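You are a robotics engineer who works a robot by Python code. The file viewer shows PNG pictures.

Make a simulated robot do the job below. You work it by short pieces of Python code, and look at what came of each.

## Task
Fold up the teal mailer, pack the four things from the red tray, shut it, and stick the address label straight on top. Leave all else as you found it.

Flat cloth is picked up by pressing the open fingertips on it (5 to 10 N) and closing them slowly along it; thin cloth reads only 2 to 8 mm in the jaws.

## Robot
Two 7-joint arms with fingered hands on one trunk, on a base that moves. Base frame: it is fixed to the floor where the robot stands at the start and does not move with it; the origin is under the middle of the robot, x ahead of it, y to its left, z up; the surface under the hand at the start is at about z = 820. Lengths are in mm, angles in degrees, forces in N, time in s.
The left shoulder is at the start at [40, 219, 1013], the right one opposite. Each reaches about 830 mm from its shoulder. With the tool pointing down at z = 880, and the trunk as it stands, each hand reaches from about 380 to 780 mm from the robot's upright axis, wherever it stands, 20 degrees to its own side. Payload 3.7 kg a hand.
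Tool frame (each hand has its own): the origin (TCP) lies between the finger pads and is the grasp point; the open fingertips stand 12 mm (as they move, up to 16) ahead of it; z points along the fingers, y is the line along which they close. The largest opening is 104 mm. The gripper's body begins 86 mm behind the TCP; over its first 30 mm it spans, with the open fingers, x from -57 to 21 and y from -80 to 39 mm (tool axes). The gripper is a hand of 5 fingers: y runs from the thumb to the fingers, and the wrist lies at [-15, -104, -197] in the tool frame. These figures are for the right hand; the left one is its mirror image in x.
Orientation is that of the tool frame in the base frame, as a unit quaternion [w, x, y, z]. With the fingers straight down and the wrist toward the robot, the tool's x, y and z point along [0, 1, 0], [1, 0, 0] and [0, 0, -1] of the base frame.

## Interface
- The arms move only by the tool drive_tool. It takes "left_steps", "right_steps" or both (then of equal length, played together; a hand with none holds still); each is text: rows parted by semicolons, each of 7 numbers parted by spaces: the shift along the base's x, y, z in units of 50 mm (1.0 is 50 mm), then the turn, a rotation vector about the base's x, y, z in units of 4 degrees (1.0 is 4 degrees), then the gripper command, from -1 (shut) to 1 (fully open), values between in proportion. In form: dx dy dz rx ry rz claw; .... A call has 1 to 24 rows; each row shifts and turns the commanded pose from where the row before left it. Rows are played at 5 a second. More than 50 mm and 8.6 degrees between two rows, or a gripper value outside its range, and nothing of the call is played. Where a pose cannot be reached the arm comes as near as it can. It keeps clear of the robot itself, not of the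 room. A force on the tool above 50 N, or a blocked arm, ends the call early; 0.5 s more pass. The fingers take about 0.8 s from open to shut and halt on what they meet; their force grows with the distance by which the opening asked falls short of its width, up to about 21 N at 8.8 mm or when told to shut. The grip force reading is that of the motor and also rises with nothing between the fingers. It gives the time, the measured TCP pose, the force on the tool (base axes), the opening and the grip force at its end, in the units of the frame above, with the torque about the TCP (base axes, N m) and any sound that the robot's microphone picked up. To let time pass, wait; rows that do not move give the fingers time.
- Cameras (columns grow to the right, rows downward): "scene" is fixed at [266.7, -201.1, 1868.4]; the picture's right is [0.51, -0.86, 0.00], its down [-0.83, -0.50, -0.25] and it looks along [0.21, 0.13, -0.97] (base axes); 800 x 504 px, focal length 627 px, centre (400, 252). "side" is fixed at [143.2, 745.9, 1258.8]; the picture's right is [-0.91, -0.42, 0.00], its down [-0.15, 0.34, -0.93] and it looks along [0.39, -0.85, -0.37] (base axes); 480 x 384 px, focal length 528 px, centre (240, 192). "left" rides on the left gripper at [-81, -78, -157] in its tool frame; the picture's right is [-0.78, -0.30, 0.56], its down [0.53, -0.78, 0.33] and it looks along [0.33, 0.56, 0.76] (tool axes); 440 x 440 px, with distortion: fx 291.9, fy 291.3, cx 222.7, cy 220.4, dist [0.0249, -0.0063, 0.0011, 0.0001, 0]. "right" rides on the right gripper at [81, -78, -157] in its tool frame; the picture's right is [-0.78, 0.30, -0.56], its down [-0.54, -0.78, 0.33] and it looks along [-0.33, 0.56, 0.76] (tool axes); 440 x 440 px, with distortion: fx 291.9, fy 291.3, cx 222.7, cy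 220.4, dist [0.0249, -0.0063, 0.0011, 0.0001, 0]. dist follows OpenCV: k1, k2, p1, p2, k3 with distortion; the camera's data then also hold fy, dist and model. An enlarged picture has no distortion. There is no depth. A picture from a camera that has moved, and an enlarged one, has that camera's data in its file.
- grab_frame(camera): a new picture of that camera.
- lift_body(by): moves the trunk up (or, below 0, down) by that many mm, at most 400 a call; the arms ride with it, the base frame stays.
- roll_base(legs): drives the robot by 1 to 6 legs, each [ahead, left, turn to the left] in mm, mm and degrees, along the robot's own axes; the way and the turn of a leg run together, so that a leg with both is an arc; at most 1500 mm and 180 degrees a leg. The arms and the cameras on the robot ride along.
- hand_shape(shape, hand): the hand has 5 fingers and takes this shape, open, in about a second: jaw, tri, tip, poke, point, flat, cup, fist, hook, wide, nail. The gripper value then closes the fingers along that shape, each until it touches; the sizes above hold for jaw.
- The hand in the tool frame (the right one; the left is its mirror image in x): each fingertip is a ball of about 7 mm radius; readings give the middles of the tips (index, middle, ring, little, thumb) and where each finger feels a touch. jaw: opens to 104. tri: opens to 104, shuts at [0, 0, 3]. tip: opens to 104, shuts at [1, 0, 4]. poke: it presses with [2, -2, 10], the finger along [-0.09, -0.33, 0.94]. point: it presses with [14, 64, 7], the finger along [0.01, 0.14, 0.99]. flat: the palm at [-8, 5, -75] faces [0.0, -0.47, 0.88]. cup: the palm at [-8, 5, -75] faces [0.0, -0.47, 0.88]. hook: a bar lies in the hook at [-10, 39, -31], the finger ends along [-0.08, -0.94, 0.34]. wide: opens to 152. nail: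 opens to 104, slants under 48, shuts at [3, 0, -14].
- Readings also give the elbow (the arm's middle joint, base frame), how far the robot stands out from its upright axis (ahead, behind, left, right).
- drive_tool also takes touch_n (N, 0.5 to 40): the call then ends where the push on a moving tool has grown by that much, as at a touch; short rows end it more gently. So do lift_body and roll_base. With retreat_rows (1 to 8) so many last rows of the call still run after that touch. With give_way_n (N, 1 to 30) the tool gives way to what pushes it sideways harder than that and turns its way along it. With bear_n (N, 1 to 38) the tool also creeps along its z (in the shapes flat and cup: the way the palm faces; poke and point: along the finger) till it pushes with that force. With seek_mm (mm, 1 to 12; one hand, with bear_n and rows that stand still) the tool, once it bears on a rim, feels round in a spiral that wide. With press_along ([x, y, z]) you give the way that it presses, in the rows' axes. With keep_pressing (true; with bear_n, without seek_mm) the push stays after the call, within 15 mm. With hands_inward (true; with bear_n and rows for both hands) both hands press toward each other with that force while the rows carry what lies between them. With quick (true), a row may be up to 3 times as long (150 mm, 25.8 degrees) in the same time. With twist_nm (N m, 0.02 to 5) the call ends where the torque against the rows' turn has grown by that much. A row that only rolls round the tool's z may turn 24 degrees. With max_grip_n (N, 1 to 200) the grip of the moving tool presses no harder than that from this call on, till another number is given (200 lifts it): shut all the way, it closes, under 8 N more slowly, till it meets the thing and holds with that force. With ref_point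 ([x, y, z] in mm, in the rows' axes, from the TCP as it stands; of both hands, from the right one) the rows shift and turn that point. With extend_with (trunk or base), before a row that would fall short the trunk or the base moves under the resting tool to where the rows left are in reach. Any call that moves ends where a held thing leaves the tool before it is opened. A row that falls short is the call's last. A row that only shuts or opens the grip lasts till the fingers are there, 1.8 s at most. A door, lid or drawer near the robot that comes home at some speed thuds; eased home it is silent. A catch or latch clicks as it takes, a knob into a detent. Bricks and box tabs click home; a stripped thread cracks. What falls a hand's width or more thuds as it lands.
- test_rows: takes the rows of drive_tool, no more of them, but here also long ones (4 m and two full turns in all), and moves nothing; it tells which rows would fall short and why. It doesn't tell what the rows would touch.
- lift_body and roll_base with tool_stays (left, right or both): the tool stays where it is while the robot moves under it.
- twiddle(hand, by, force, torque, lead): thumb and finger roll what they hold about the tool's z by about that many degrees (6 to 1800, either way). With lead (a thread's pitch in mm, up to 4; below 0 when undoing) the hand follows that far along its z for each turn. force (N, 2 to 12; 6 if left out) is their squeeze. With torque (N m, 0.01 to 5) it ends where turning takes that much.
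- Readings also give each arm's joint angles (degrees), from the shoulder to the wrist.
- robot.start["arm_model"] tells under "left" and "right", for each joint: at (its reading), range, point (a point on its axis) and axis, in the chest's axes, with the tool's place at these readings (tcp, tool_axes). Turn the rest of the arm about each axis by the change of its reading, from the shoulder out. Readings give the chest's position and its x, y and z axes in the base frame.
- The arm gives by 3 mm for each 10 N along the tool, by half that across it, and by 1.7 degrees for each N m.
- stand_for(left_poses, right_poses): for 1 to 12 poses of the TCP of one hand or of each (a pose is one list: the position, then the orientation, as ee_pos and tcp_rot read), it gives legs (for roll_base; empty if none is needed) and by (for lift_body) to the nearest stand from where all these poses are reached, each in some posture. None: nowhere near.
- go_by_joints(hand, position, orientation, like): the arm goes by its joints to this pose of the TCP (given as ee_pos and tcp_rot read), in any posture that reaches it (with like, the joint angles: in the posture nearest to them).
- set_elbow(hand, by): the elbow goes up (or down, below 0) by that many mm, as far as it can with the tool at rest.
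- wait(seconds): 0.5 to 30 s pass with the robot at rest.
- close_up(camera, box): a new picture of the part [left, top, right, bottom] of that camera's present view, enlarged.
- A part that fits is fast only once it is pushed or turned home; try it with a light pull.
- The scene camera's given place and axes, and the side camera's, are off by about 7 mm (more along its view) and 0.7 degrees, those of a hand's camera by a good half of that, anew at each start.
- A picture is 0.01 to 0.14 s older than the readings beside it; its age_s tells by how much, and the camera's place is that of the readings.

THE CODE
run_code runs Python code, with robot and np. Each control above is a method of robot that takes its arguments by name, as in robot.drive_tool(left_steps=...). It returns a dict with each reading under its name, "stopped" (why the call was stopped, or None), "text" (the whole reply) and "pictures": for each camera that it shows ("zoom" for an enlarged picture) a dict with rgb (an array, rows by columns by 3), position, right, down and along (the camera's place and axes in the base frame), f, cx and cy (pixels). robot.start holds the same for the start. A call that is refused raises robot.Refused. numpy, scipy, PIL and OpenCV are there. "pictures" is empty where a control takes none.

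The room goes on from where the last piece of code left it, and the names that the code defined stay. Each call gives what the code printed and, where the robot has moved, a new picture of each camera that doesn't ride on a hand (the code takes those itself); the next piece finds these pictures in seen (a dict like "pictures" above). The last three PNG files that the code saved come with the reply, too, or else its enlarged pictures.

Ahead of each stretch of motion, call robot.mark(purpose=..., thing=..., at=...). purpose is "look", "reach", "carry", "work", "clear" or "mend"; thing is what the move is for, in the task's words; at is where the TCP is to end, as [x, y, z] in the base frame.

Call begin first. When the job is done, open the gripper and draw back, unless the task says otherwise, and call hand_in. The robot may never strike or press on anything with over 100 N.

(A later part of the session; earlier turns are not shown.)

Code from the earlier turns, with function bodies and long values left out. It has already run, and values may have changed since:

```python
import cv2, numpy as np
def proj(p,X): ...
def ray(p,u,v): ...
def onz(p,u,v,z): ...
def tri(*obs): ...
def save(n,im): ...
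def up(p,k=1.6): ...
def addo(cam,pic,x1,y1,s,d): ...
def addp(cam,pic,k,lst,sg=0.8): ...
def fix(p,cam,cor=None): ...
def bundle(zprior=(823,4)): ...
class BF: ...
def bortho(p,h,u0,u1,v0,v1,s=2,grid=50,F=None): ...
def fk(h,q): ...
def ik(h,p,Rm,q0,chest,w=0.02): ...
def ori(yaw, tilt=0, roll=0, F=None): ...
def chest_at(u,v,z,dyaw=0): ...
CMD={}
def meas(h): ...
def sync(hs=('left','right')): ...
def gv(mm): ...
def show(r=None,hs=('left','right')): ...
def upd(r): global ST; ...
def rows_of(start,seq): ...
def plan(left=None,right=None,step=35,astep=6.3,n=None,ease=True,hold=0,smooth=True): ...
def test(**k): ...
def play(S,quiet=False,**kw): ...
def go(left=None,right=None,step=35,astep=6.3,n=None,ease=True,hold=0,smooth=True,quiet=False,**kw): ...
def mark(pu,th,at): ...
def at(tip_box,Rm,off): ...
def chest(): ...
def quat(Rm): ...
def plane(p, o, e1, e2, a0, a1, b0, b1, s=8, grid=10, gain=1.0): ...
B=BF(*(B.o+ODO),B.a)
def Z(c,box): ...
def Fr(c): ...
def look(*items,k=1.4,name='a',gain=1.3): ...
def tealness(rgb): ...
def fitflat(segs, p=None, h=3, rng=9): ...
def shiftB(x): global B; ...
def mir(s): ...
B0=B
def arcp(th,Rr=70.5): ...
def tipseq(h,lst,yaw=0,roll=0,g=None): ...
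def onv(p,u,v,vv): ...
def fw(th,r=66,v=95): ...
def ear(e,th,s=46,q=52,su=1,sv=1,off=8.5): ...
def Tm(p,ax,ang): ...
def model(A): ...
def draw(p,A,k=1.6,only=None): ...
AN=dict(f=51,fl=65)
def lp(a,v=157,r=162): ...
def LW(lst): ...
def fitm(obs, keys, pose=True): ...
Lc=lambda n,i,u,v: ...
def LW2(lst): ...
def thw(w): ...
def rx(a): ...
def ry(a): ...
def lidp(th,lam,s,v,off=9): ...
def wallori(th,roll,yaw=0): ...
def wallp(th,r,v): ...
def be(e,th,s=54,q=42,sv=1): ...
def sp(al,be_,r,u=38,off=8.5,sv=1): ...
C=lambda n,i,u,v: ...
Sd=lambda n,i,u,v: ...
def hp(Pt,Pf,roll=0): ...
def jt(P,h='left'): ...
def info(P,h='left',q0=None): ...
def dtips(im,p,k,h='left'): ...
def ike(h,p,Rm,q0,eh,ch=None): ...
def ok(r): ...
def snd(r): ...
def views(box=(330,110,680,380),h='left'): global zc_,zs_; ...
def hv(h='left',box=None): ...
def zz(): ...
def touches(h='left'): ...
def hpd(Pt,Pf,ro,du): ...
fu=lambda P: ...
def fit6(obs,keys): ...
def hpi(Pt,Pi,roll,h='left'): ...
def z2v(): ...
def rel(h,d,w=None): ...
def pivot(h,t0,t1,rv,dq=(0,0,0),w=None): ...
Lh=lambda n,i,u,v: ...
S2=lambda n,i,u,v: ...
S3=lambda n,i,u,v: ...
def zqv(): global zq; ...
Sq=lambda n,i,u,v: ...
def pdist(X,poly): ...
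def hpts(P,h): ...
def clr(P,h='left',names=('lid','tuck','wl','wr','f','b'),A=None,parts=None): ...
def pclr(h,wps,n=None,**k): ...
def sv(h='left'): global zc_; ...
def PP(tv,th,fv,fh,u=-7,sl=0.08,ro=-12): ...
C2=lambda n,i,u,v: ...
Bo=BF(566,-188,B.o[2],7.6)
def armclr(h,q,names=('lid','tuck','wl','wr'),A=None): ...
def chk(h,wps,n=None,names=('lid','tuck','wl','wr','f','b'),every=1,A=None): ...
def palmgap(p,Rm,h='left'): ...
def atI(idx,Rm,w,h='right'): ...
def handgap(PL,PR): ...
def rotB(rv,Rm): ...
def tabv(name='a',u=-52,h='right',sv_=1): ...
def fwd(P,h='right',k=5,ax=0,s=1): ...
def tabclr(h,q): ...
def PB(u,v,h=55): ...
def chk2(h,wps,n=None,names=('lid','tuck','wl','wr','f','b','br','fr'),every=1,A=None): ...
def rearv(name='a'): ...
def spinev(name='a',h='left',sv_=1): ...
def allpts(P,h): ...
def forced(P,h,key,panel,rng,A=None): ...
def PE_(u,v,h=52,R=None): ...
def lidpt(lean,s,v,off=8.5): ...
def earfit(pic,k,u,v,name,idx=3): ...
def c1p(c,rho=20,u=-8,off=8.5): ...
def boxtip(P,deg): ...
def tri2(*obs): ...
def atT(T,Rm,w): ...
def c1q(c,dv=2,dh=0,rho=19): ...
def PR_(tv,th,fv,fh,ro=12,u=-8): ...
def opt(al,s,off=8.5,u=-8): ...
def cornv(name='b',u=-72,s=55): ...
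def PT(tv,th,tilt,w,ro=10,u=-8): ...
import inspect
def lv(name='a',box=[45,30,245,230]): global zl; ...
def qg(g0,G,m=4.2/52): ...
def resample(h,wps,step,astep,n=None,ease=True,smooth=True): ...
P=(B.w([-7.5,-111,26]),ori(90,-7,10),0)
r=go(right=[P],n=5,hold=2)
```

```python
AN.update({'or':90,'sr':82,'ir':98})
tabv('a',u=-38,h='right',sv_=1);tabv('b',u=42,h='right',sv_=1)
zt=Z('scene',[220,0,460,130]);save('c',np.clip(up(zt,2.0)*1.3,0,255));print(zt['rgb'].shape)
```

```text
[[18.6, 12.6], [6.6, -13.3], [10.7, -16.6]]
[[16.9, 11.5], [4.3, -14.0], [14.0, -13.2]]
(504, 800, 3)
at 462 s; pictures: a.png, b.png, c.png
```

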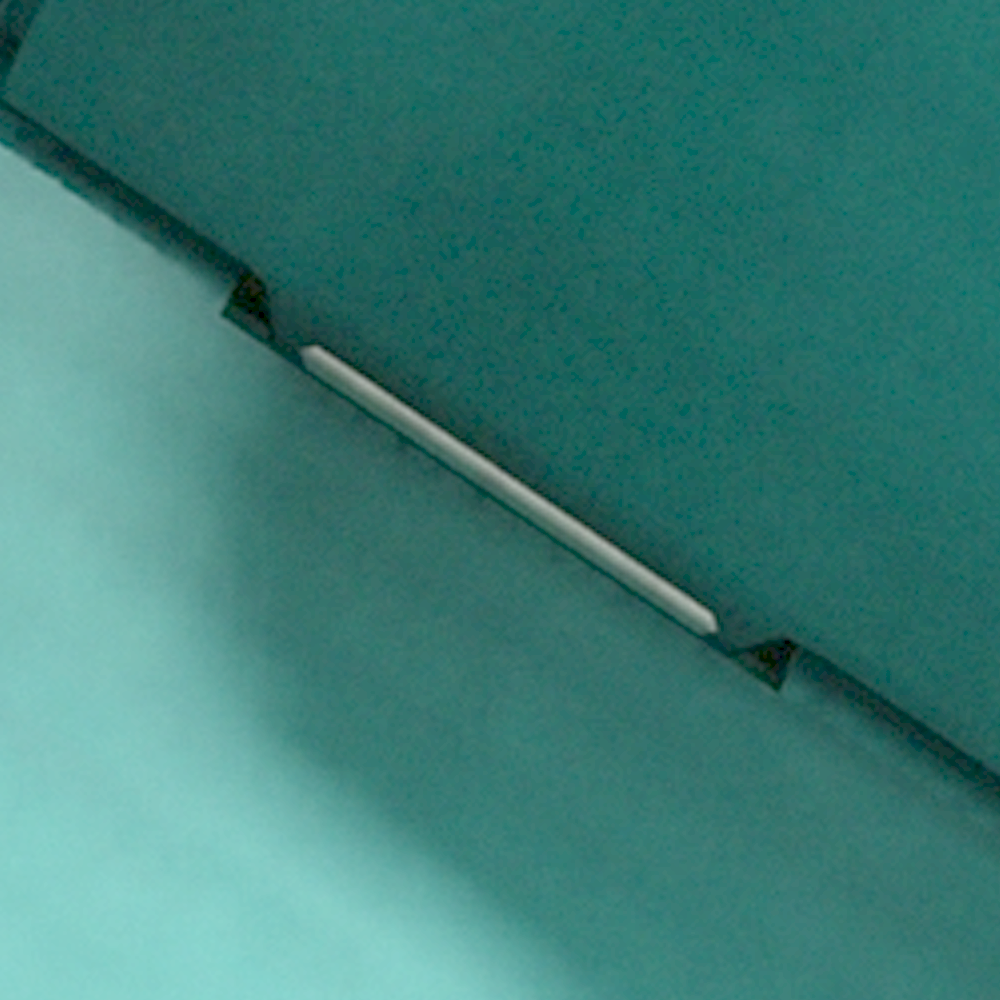

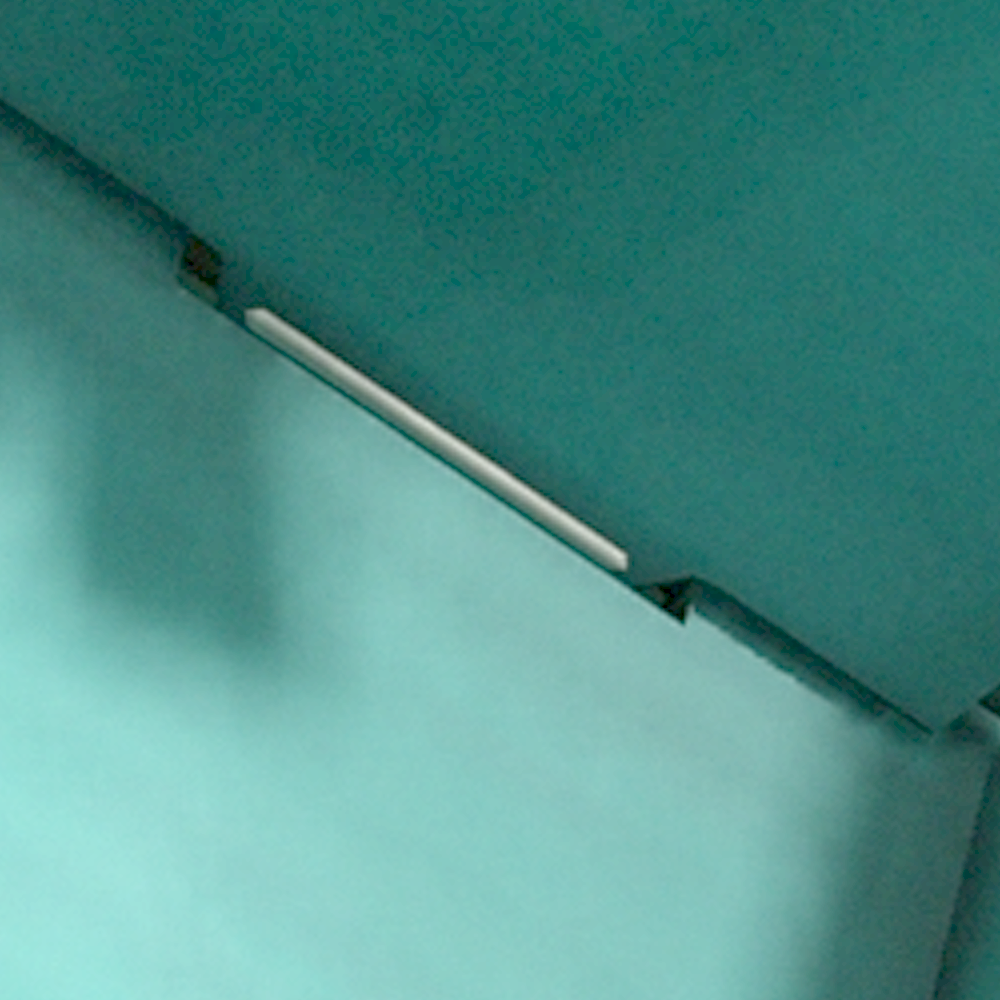

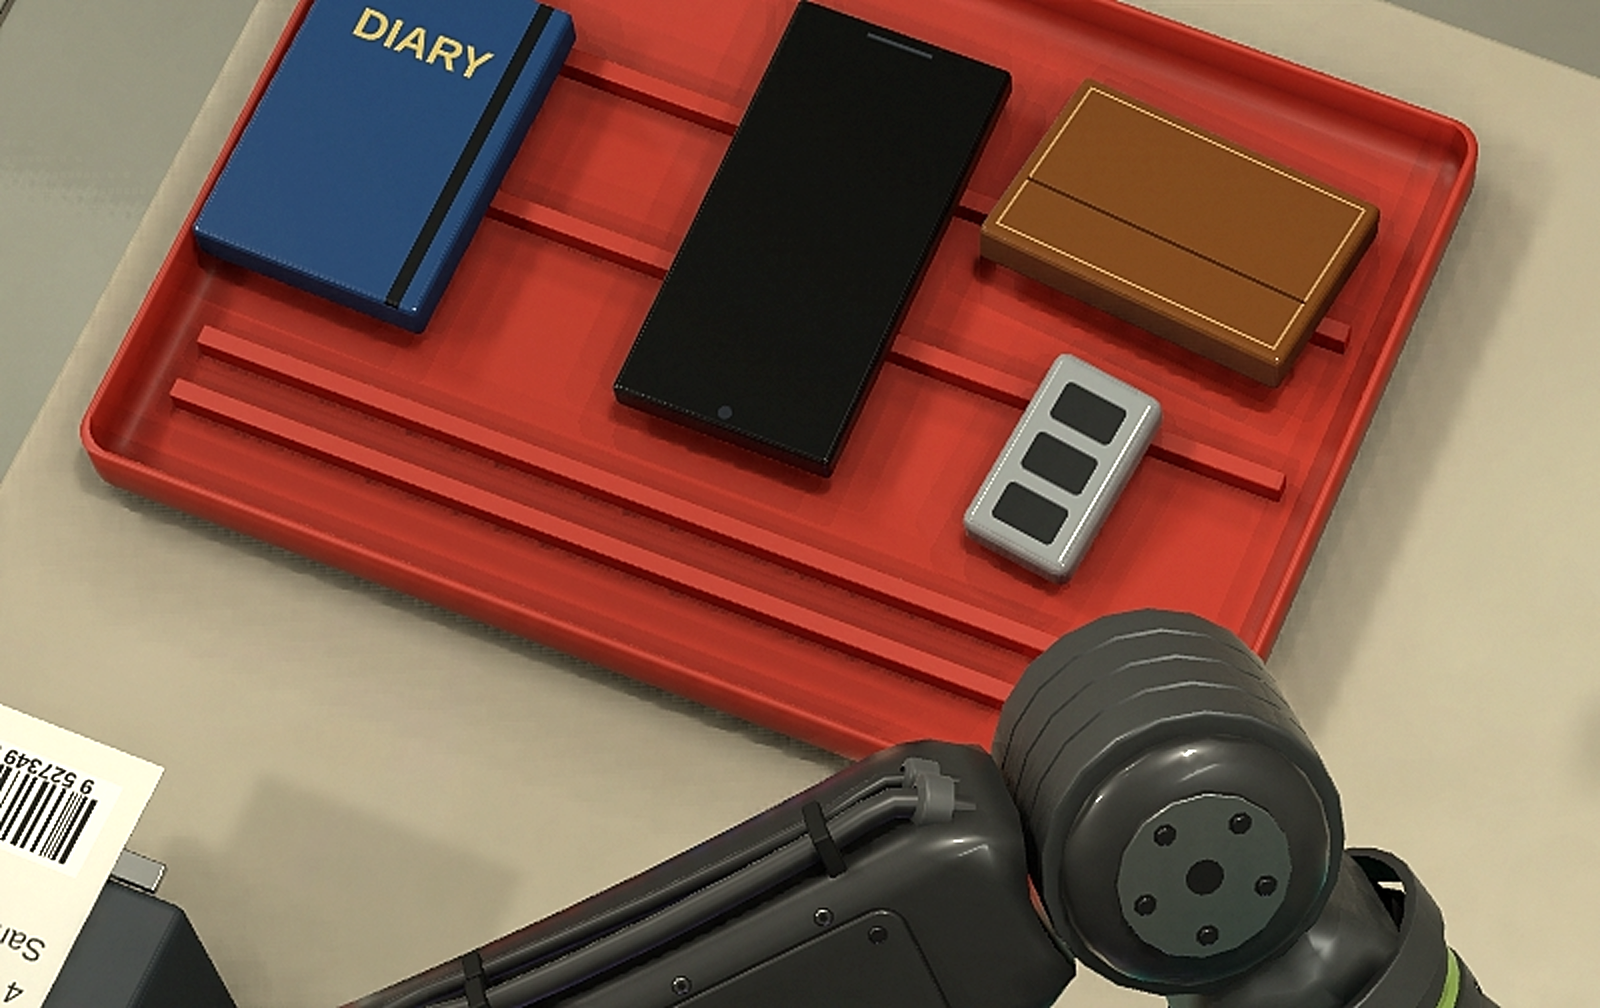

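```python
RL=ori(-90,2,-6);RR_=ori(90,0,6)
def atM(mid,Rm,w,h):
    s=1 if h=='right' else -1
    return (B.w(mid)-Rm@np.array([-11*s,w/2+7,4]),Rm,w)
wl=[(B.w([-7.5,110,60]),CMD['left'][1],22),atM((3,93,88),RL,22,'left'),atM((3,106,94),RL,22,'left'),atM((3,108,86),RL,22,'left'),atM((3,108,76),RL,22,'left')]
wr=[(B.w([-7.5,-111,37]),ori(90,-5,10),22),atM((3,-93,88),RR_,22,'right'),atM((3,-106,94),RR_,22,'right'),atM((3,-108,86),RR_,22,'right'),atM((3,-108,76),RR_,22,'right')]
print(jt(wl[-1],'left').round(0).tolist());print(jt(wr[-1],'right').round(0).tolist())
chk2('left',wl,n=12,names=('lid','tuck','wl','f','b'),every=3)
chk2('right',wr,n=12,names=('lid','tuck','wr','f','b'),every=3)
show()
```

```text
[[-14.0, 108.0, 78.0], [3.0, 108.0, 76.0], [20.0, 107.0, 78.0], [37.0, 109.0, 92.0], [-8.0, 144.0, 77.0], [28.0, 237.0, 271.0], [-72.0, 210.0, 242.0]]
[[-14.0, -108.0, 78.0], [3.0, -108.0, 76.0], [20.0, -107.0, 78.0], [37.0, -108.0, 92.0], [-8.0, -144.0, 79.0], [28.0, -230.0, 275.0], [-72.0, -204.0, 246.0]]
0 [ -8. 111.  54.] [(28, 'fing', 'f'), (34, 'cam', 'wl')] ((96, 'wl'), [-163, 362, 200]) (156, [61, 177, 238]) [76, 26, -71, 72, 111, -77, -49] e0
3 [ -8. 110.  60.] [(29, 'fing', 'f'), (36, 'cam', 'wl')] ((97, 'wl'), [-162, 361, 203]) (158, [62, 176, 244]) [77, 26, -70, 72, 111, -78, -49] e0
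6 [ -8. 111.  88.] [(35, 'fing', 'f'), (49, 'cam', 'wl')] ((105, 'wl'), [-163, 369, 221]) (176, [48, 173, 278]) [80, 27, -71, 77, 109, -76, -41] e0
9 [ -8. 126.  94.] [(37, 'fing', 'f'), (52, 'fing', 'b')] ((115, 'wl'), [-168, 380, 224]) (180, [45, 187, 285]) [81, 30, -70, 78, 109, -77, -41] e0
11 [ -8. 126.  81.] [(31, 'fing', 'f'), (48, 'cam', 'wl')] ((109, 'wl'), [-169, 381, 217]) (173, [45, 187, 271]) [79, 30, -71, 78, 108, -76, -42] e0
0 [  -8. -111.   28.] [(14, 'cam', 'wr'), (14, 'fing', 'table')] ((27, 'wr'), [-195, -346, 148]) (110, [67, -242, 230]) [63, 30, -45, 71, 89, -101, -54] e0
3 [  -8. -111.   41.] [(19, 'cam', 'wr'), (21, 'fing', 'f')] ((33, 'wr'), [-196, -350, 151]) (112, [65, -250, 241]) [63, 31, -43, 71, 90, -102, -54] e0
6 [  -8. -111.   81.] [(31, 'fing', 'f'), (44, 'cam', 'wr')] ((48, 'wr'), [-196, -357, 161]) (123, [55, -261, 277]) [65, 32, -40, 74, 93, -102, -52] e0
9 [  -8. -125.   98.] [(40, 'fing', 'f'), (52, 'fing', 'lid')] ((65, 'wr'), [-199, -366, 168]) (130, [52, -279, 293]) [66, 34, -39, 74, 95, -104, -53] e0
11 [  -8. -126.   81.] [(31, 'fing', 'f'), (47, 'cam', 'wr')] ((61, 'wr'), [-203, -367, 160]) (123, [52, -280, 276]) [64, 34, -39, 74, 94, -102, -54] e0
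t 462.0 stopped None {'left_mean force': [1.35, 0.01, 8.75], 'left_touch': [[-5.2, 6.2, 3.5], [11.4, 5.0, 2.7], [26.6, 4.5, -1.1], None, [2.0, -5.0, 2.2]], 'right_mean force': [2.42, -0.1, 16.05], 'right_touch': [[7.0, 5.4, 3.1], [-10.8, 5.8, 2.5], None, None, [1.1, -5.0, 1.3]], 'heard': 'click, click'}
  left tcp [ -7.  110.4  56.9] err [ 0.7 -1.1  3.3] F [-0.4 -0.1  9.3] w 10.7 gf 20.9 elbow [-178.  415.  200.] q [ 77.  26. -70.  72. 111. -77. -49.]
    tips [[-12.6, 100.3, 54.9], [2.6, 100.4, 54.7], [18.8, 99.1, 54.0], [35.8, 97.5, 64.7], [-6.4, 119.2, 54.3]]
  right tcp [  -5.3 -110.9   35.8] err [2.2 0.1 9.8] F [ 0.9 -0.6 15.7] w 11.1 gf 21.0 elbow [-217. -292.  150.] q [  64.   30.  -45.   70.   89. -102.  -54.]
    tips [[-13.0, -101.8, 34.8], [5.6, -102.4, 31.6], [21.1, -95.7, 31.1], [39.5, -98.3, 40.7], [-6.8, -120.6, 35.4]]
at 462 s; pictures: none, as the robot has not moved
```

```python
robot.mark(purpose='work',thing='both side walls of the teal mailer, pressed home',at=wr[-1][0].tolist())
r=go(left=wl,right=wr,n=15,hold=2);snd(r)
touches('left');touches('right')
tabv('a',u=-38,h='right',sv_=1);tabv('b',u=-38,h='left',sv_=-1);sv('right')
```

```text
t 465.9 stopped None {'left_mean force': [0.99, -2.72, 16.53], 'left_touch': [None, [14.7, 12.8, 10.0], None, None, None], 'right_mean force': [-1.48, 2.1, 13.3], 'right_touch': [None, [-15.2, 11.9, 8.1], None, None, None]}
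  left tcp [ -7.5 120.8  90.9] err [ 0.1 -5.4 10.4] F [ 1.5 -1.8 17.4] w 22.6 gf 0.1 elbow [-187.  433.  221.] q [ 80.  30. -71.  78. 109. -75. -42.]
    tips [[-14.3, 103.4, 88.9], [3.3, 104.8, 88.6], [20.7, 102.9, 89.7], [36.0, 99.4, 100.4], [-6.7, 140.3, 86.3]]
  right tcp [  -5.9 -123.7   91.6] err [ 1.7  2.3 10.5] F [-2.3  1.5 16. ] w 21.4 gf 0.0 elbow [-226. -310.  162.] q [  65.   34.  -38.   74.   94. -103.  -54.]
    tips [[-11.7, -106.0, 88.7], [4.9, -108.3, 88.9], [20.5, -104.9, 89.6], [37.2, -102.8, 99.5], [-6.0, -142.2, 88.1]]
sound: []
touch 1 [  6.2 107.3  80.4]
touch 1 [   8.5 -111.6   82.3]
[[15.1, 10.6], [5.2, -10.6], [8.7, -11.9]]
[[-14.9, 10.5], [-5.2, -10.4], [-8.7, -11.6]]
at 466 s; pictures: scene, side, a.png, b.png, c.png
```

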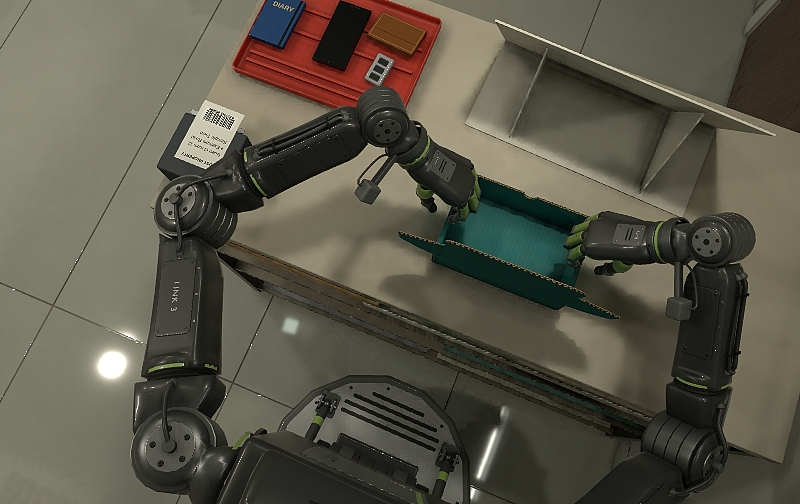

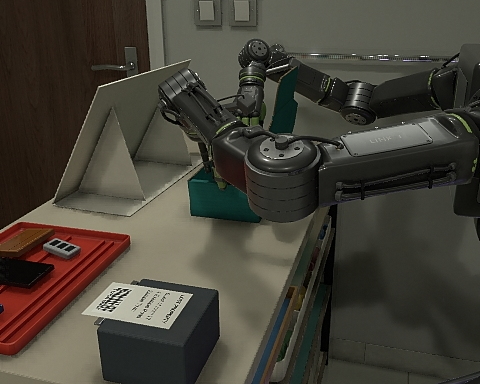

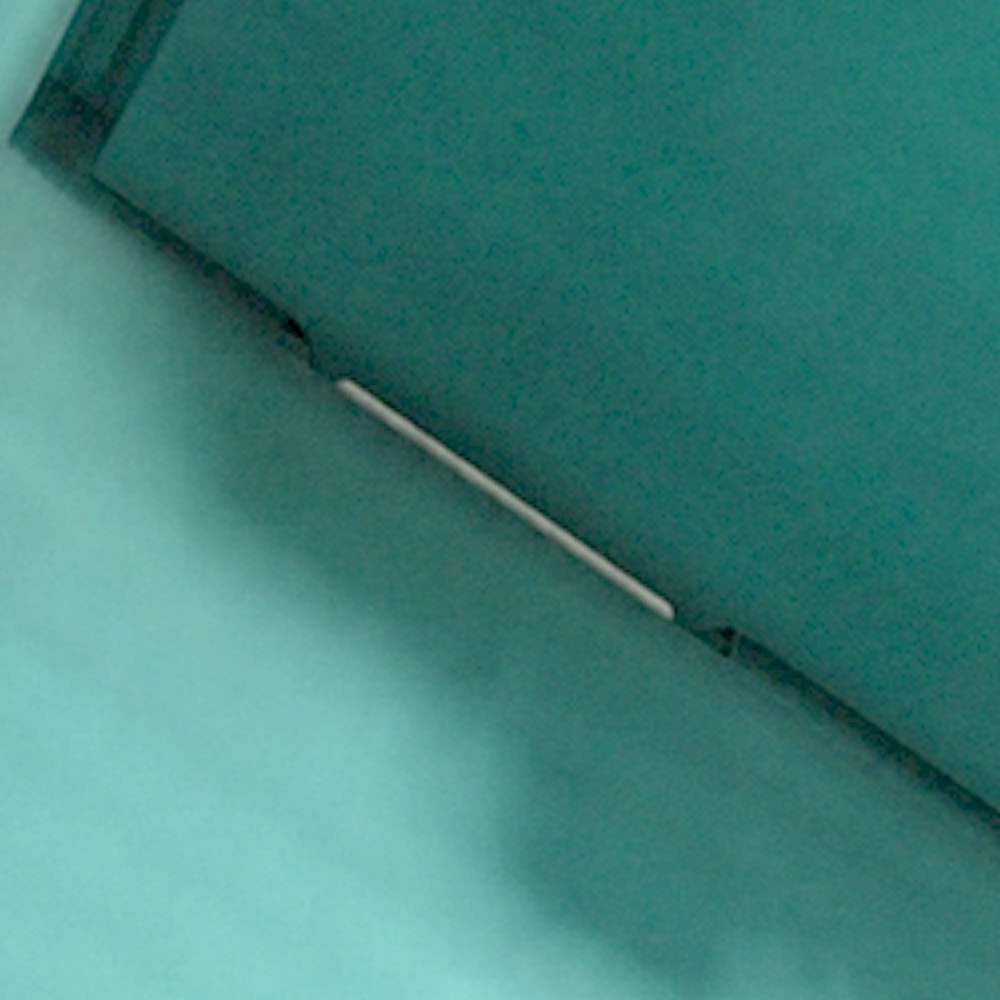

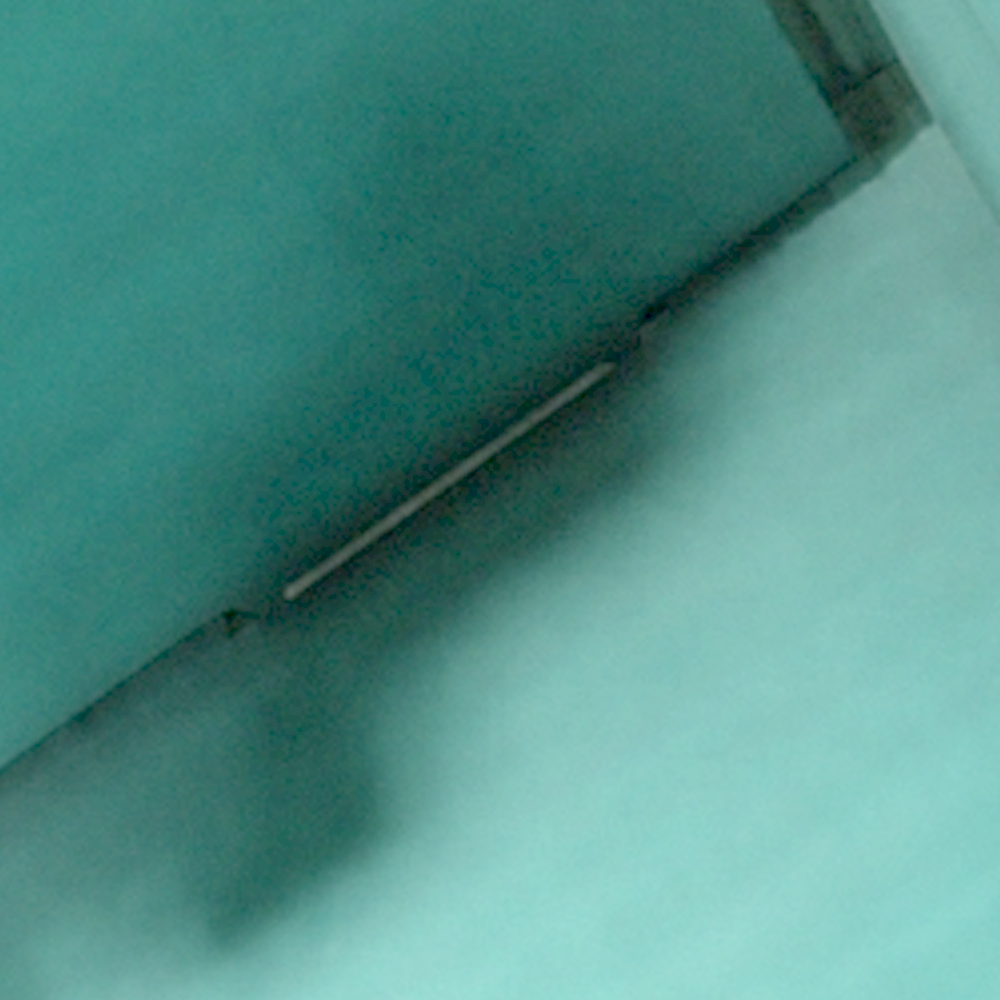

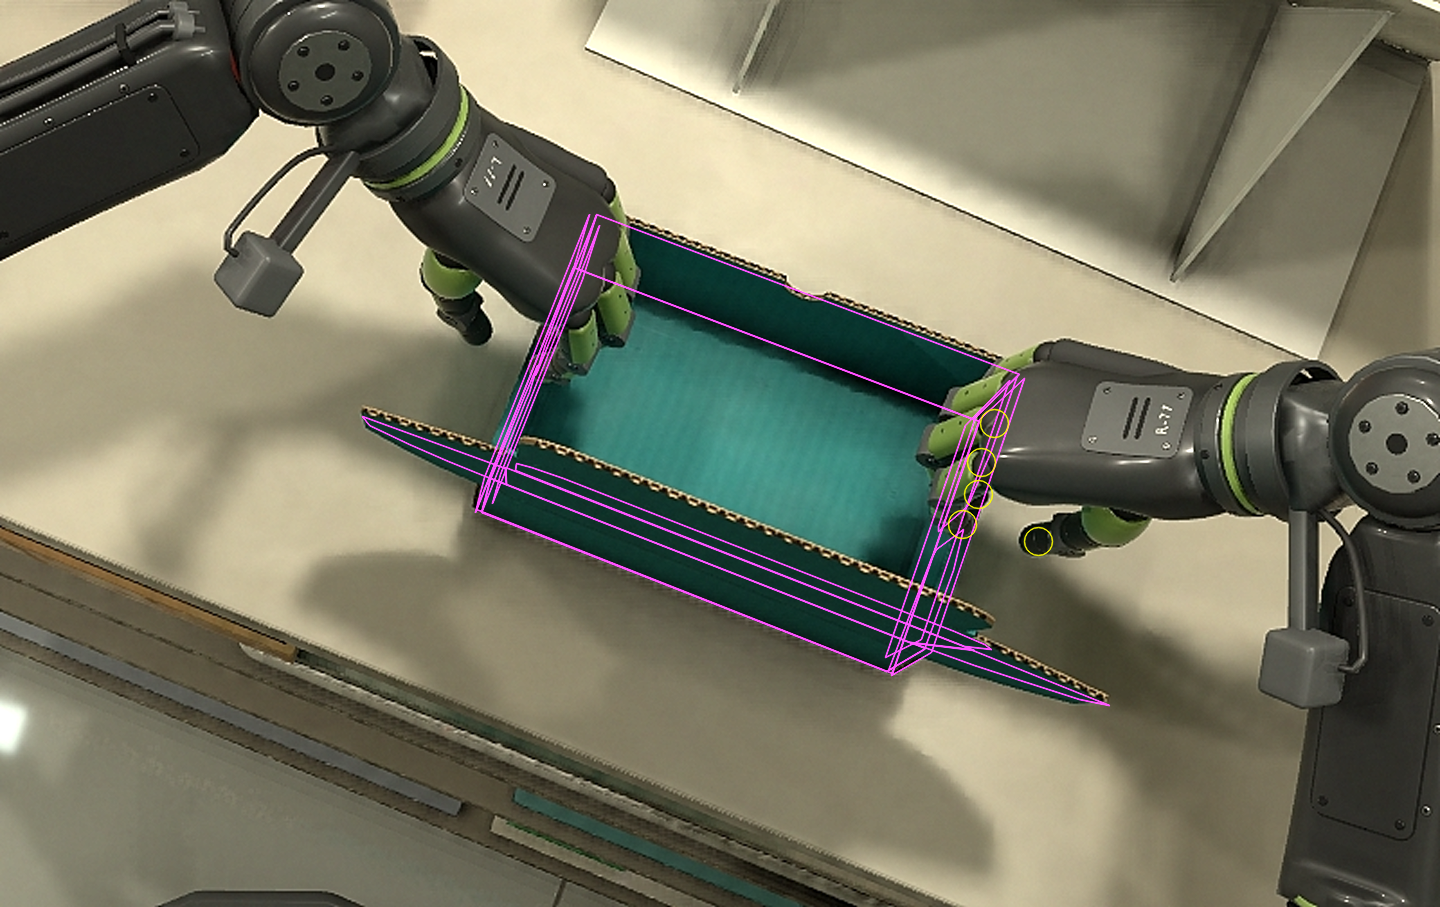

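```python
zs=Z('side',[0,200,150,320]);save('a',np.clip(up(zs,2.6)*1.5,0,255));print(zs['rgb'].shape)
zb=Z('scene',[200,230,620,495]);save('b',np.clip(up(zb,1.8)*1.8,0,255))
zb2=Z('side',[260,200,480,376]);save('c',np.clip(up(zb2,2)*2,0,255))
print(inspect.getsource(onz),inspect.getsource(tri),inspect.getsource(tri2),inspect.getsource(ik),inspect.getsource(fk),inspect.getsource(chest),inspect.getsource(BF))
print(robot.start['text'])
```

```text
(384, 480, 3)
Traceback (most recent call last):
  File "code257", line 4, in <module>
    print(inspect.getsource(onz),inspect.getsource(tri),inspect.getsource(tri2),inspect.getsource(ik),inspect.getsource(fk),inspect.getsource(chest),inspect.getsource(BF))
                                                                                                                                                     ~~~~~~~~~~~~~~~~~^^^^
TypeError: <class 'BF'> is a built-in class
at 466 s; pictures: a.png, b.png, c.png
```

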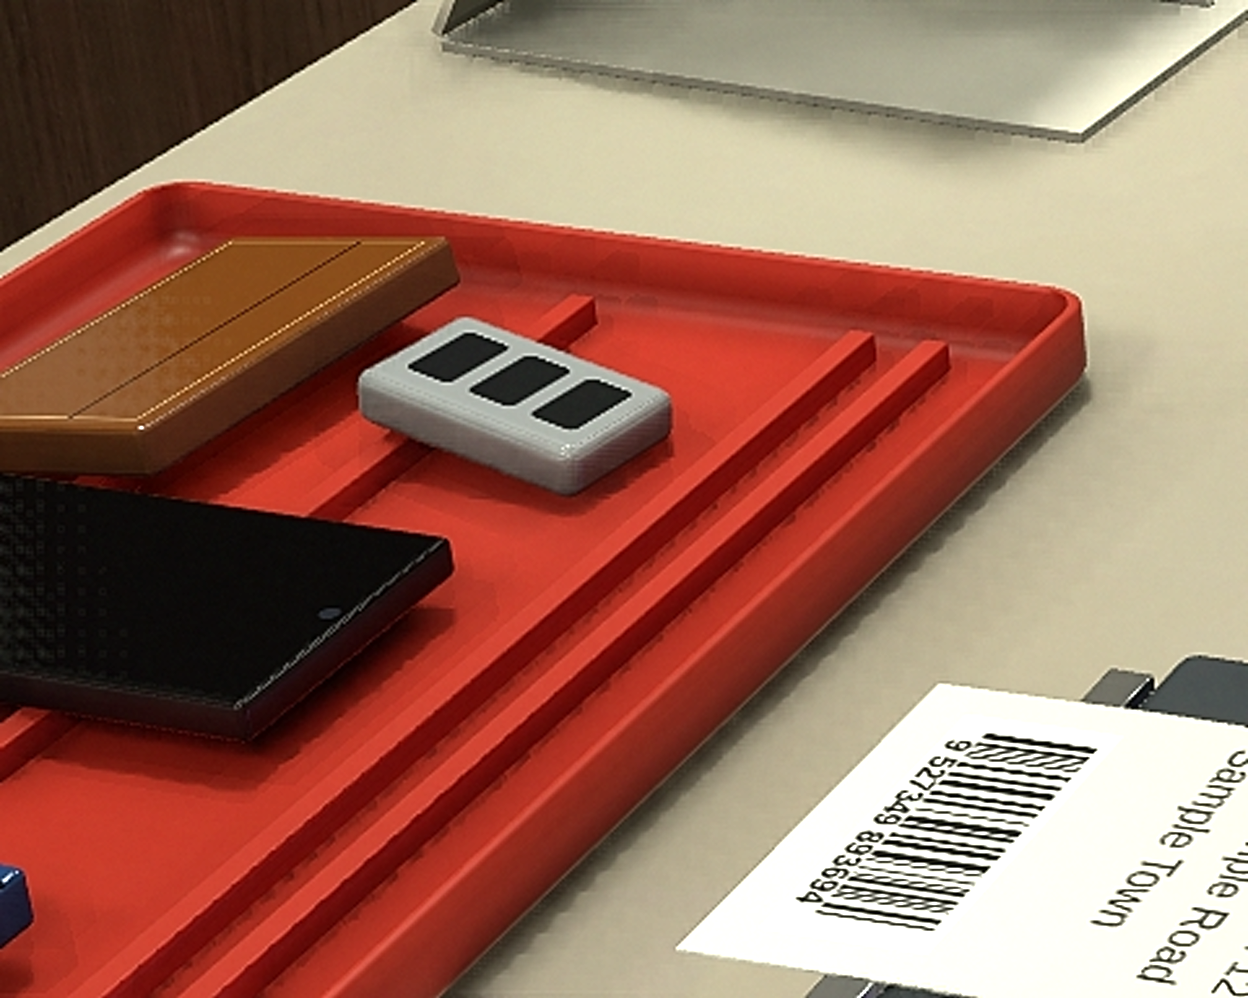

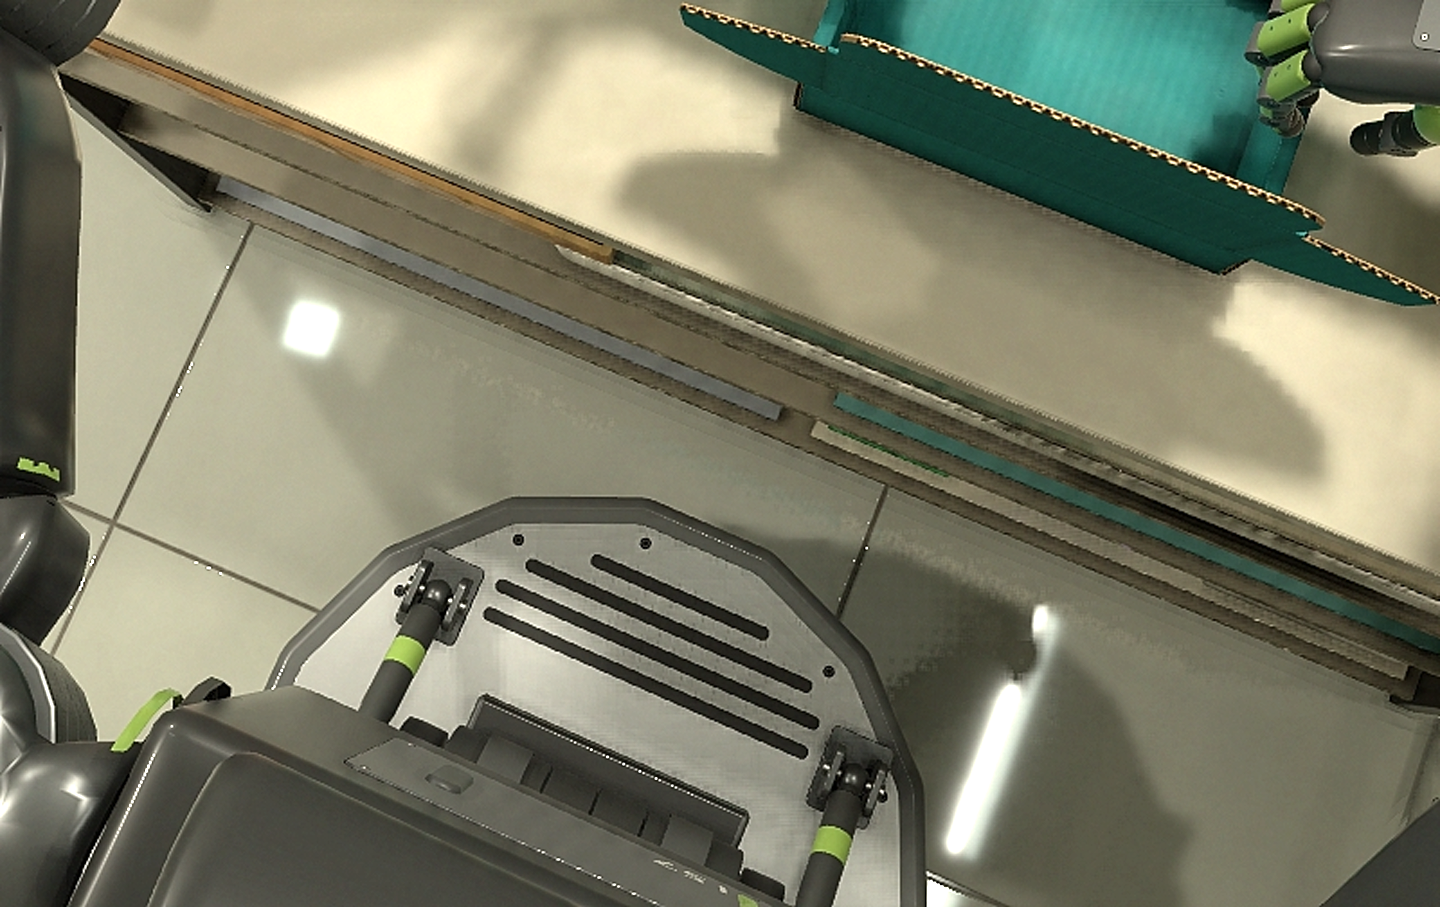

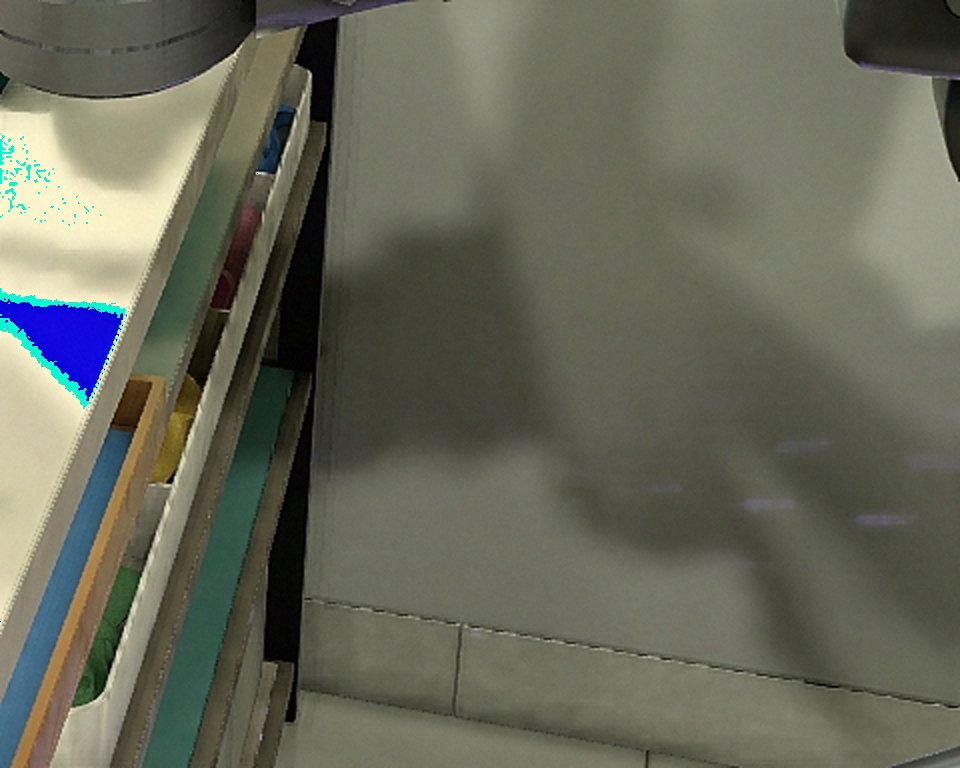

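```python
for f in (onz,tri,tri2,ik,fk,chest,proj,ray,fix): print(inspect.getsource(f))
for z in (150,250,350):
    print(z,[Bo.l(onz(zb,x/1.8,y/1.8,z)).round(0)[:2].tolist() for x,y in((385,548),(512,497),(648,499),(770,555),(865,645),(925,790),(280,660))])
for z in (0,80,150): print('shelf',z,[Bo.l(onz(zb,x/1.8,y/1.8,z)).round(0)[:2].tolist() for x,y in((210,208),(885,485),(1390,702))])
print('table edge',[Bo.l(onz(zb,x/1.8,y/1.8,818)).round(0)[:2].tolist() for x,y in((105,35),(615,252),(1440,595))])
print('robot',Bo.l([75.1,-231.5,0]).round(0),Bo.a)
print(robot.start['text'])
```

```text
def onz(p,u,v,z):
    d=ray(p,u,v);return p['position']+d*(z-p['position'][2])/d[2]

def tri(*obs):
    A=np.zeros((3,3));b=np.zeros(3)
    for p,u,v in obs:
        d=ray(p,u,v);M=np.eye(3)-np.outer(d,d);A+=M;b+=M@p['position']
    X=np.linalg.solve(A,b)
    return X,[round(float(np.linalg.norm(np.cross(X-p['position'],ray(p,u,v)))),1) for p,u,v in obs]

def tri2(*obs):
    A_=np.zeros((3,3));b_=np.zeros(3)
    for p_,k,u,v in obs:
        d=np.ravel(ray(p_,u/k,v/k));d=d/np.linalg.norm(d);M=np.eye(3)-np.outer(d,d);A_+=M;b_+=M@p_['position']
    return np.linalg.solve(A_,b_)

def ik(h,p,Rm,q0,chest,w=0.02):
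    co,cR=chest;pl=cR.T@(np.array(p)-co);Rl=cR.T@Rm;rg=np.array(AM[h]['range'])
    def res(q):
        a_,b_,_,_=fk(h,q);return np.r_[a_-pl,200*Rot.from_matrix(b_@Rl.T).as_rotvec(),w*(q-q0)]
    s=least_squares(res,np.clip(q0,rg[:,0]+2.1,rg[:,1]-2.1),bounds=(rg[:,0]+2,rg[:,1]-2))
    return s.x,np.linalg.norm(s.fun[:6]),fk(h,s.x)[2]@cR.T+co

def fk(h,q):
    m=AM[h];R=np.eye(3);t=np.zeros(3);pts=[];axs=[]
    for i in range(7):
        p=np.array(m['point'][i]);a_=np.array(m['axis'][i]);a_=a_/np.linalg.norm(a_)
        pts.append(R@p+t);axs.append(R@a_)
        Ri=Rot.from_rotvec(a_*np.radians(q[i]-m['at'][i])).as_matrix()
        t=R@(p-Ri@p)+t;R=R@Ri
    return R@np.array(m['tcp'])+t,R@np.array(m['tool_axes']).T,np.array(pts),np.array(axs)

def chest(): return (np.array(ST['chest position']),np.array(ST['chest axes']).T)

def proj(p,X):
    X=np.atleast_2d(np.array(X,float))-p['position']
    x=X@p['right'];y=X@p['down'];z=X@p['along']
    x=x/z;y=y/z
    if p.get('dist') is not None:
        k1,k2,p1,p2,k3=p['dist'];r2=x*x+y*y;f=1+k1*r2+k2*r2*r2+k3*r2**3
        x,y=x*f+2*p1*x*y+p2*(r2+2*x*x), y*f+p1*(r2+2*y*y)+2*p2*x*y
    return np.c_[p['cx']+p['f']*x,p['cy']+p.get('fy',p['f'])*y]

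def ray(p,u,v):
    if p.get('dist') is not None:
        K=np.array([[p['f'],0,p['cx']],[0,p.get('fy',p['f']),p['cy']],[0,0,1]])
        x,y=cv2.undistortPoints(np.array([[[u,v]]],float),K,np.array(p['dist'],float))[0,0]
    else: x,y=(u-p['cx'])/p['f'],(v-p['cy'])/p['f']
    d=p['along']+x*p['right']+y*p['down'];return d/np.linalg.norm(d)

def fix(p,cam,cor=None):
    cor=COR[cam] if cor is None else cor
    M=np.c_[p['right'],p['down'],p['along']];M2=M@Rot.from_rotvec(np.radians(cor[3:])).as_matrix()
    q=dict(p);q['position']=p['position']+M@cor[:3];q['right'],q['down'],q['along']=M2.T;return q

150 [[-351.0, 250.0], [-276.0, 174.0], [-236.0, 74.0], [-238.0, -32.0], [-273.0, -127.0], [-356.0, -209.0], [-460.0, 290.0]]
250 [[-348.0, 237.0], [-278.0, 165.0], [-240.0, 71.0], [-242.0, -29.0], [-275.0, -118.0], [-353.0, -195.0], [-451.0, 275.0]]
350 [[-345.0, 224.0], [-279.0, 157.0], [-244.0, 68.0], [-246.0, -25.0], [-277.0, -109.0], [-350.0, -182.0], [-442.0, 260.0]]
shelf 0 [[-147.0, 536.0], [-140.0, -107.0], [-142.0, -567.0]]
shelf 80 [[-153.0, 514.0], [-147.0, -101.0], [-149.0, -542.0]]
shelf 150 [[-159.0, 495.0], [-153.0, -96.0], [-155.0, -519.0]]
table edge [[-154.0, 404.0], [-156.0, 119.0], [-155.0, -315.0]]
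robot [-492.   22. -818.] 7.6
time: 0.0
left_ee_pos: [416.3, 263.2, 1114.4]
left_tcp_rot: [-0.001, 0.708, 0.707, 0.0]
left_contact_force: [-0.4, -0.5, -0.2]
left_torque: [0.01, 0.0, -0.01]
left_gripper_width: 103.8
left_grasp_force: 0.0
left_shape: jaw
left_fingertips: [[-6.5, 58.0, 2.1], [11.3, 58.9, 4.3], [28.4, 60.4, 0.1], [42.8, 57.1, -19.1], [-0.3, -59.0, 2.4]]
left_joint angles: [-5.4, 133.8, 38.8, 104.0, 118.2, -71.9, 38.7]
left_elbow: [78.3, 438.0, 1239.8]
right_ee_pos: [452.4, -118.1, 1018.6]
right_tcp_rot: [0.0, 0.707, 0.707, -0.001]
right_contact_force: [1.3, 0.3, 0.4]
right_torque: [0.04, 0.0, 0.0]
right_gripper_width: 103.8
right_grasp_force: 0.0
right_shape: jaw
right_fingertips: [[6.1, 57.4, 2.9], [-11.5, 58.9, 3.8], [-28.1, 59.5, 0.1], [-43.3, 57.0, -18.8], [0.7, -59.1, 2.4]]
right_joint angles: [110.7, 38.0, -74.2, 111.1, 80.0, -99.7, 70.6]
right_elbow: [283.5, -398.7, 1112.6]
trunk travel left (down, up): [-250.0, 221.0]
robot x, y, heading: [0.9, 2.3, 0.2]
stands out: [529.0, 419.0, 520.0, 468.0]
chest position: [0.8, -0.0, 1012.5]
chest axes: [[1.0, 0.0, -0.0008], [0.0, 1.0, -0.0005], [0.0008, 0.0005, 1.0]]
at 466 s; pictures: none, as the robot has not moved
```

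```python
def T2(a,b):
    X,e=tri((zt,a[0]/2,a[1]/2),(zs,b[0]/2.6,b[1]/2.6));return B0.l(X).round(1).tolist(),e
print('fob buttons',T2((1088,412),(460,357)),T2((1058,463),(520,380)),T2((1029,513),(583,404)))
print('fob corners',T2((1062,351),(356,372)),T2((1167,400),(466,314)),T2((1063,574),(676,397)),T2((960,521),(568,455)))
print('phone',T2((614,388),(240,708)),T2((829,466),(450,538)),'dot',T2((725,412),(330,613)))
print('wallet',T2((1279,362),(447,238)),T2((982,229),(140,430)),'line',T2((1363,211),(233,241)),T2((1305,300),(361,242)),T2((1029,178),(70,418)))
print('diary',T2((417,313),(20,870)))
print('rib ends',T2((1285,480),(594,296)),'tray corner',T2((1462,128),(180,184)))
print(B0.o,B0.a,B0.l(B.o),B.a)
```

```text
fob buttons ([212.6, 267.7, 23.6], [0.3, 0.3]) ([196.4, 269.9, 21.4], [0.0, 0.0]) ([180.3, 271.8, 19.0], [0.1, 0.1])
fob corners ([227.2, 281.8, 24.7], [0.3, 0.3]) ([224.5, 249.0, 23.3], [0.5, 0.5]) ([168.6, 256.6, 14.9], [0.4, 0.4]) ([172.1, 289.1, 16.9], [0.4, 0.4])
phone ([171.1, 393.9, 18.6], [0.4, 0.4]) ([172.2, 328.7, 18.9], [0.2, 0.2]) dot ([175.5, 361.7, 20.0], [0.1, 0.1])
wallet ([245.7, 224.2, 27.2], [0.1, 0.1]) ([253.0, 317.3, 25.3], [0.2, 0.2]) line ([304.6, 222.6, 18.0], [0.1, 0.1]) ([268.0, 225.5, 24.0], [0.4, 0.4]) ([274.7, 312.4, 22.5], [0.2, 0.2])
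diary ([169.6, 453.3, 21.5], [0.5, 0.5])
rib ends ([220.3, 211.4, 10.9], [1.4, 1.4]) tray corner ([335.0, 204.9, 21.8], [2.4, 2.4])
[ 608.2 -162.2  818.3] 7.58 [-24.6 -70.3   0. ] 8.39253003262504
at 466 s; pictures: none, as the robot has not moved
```

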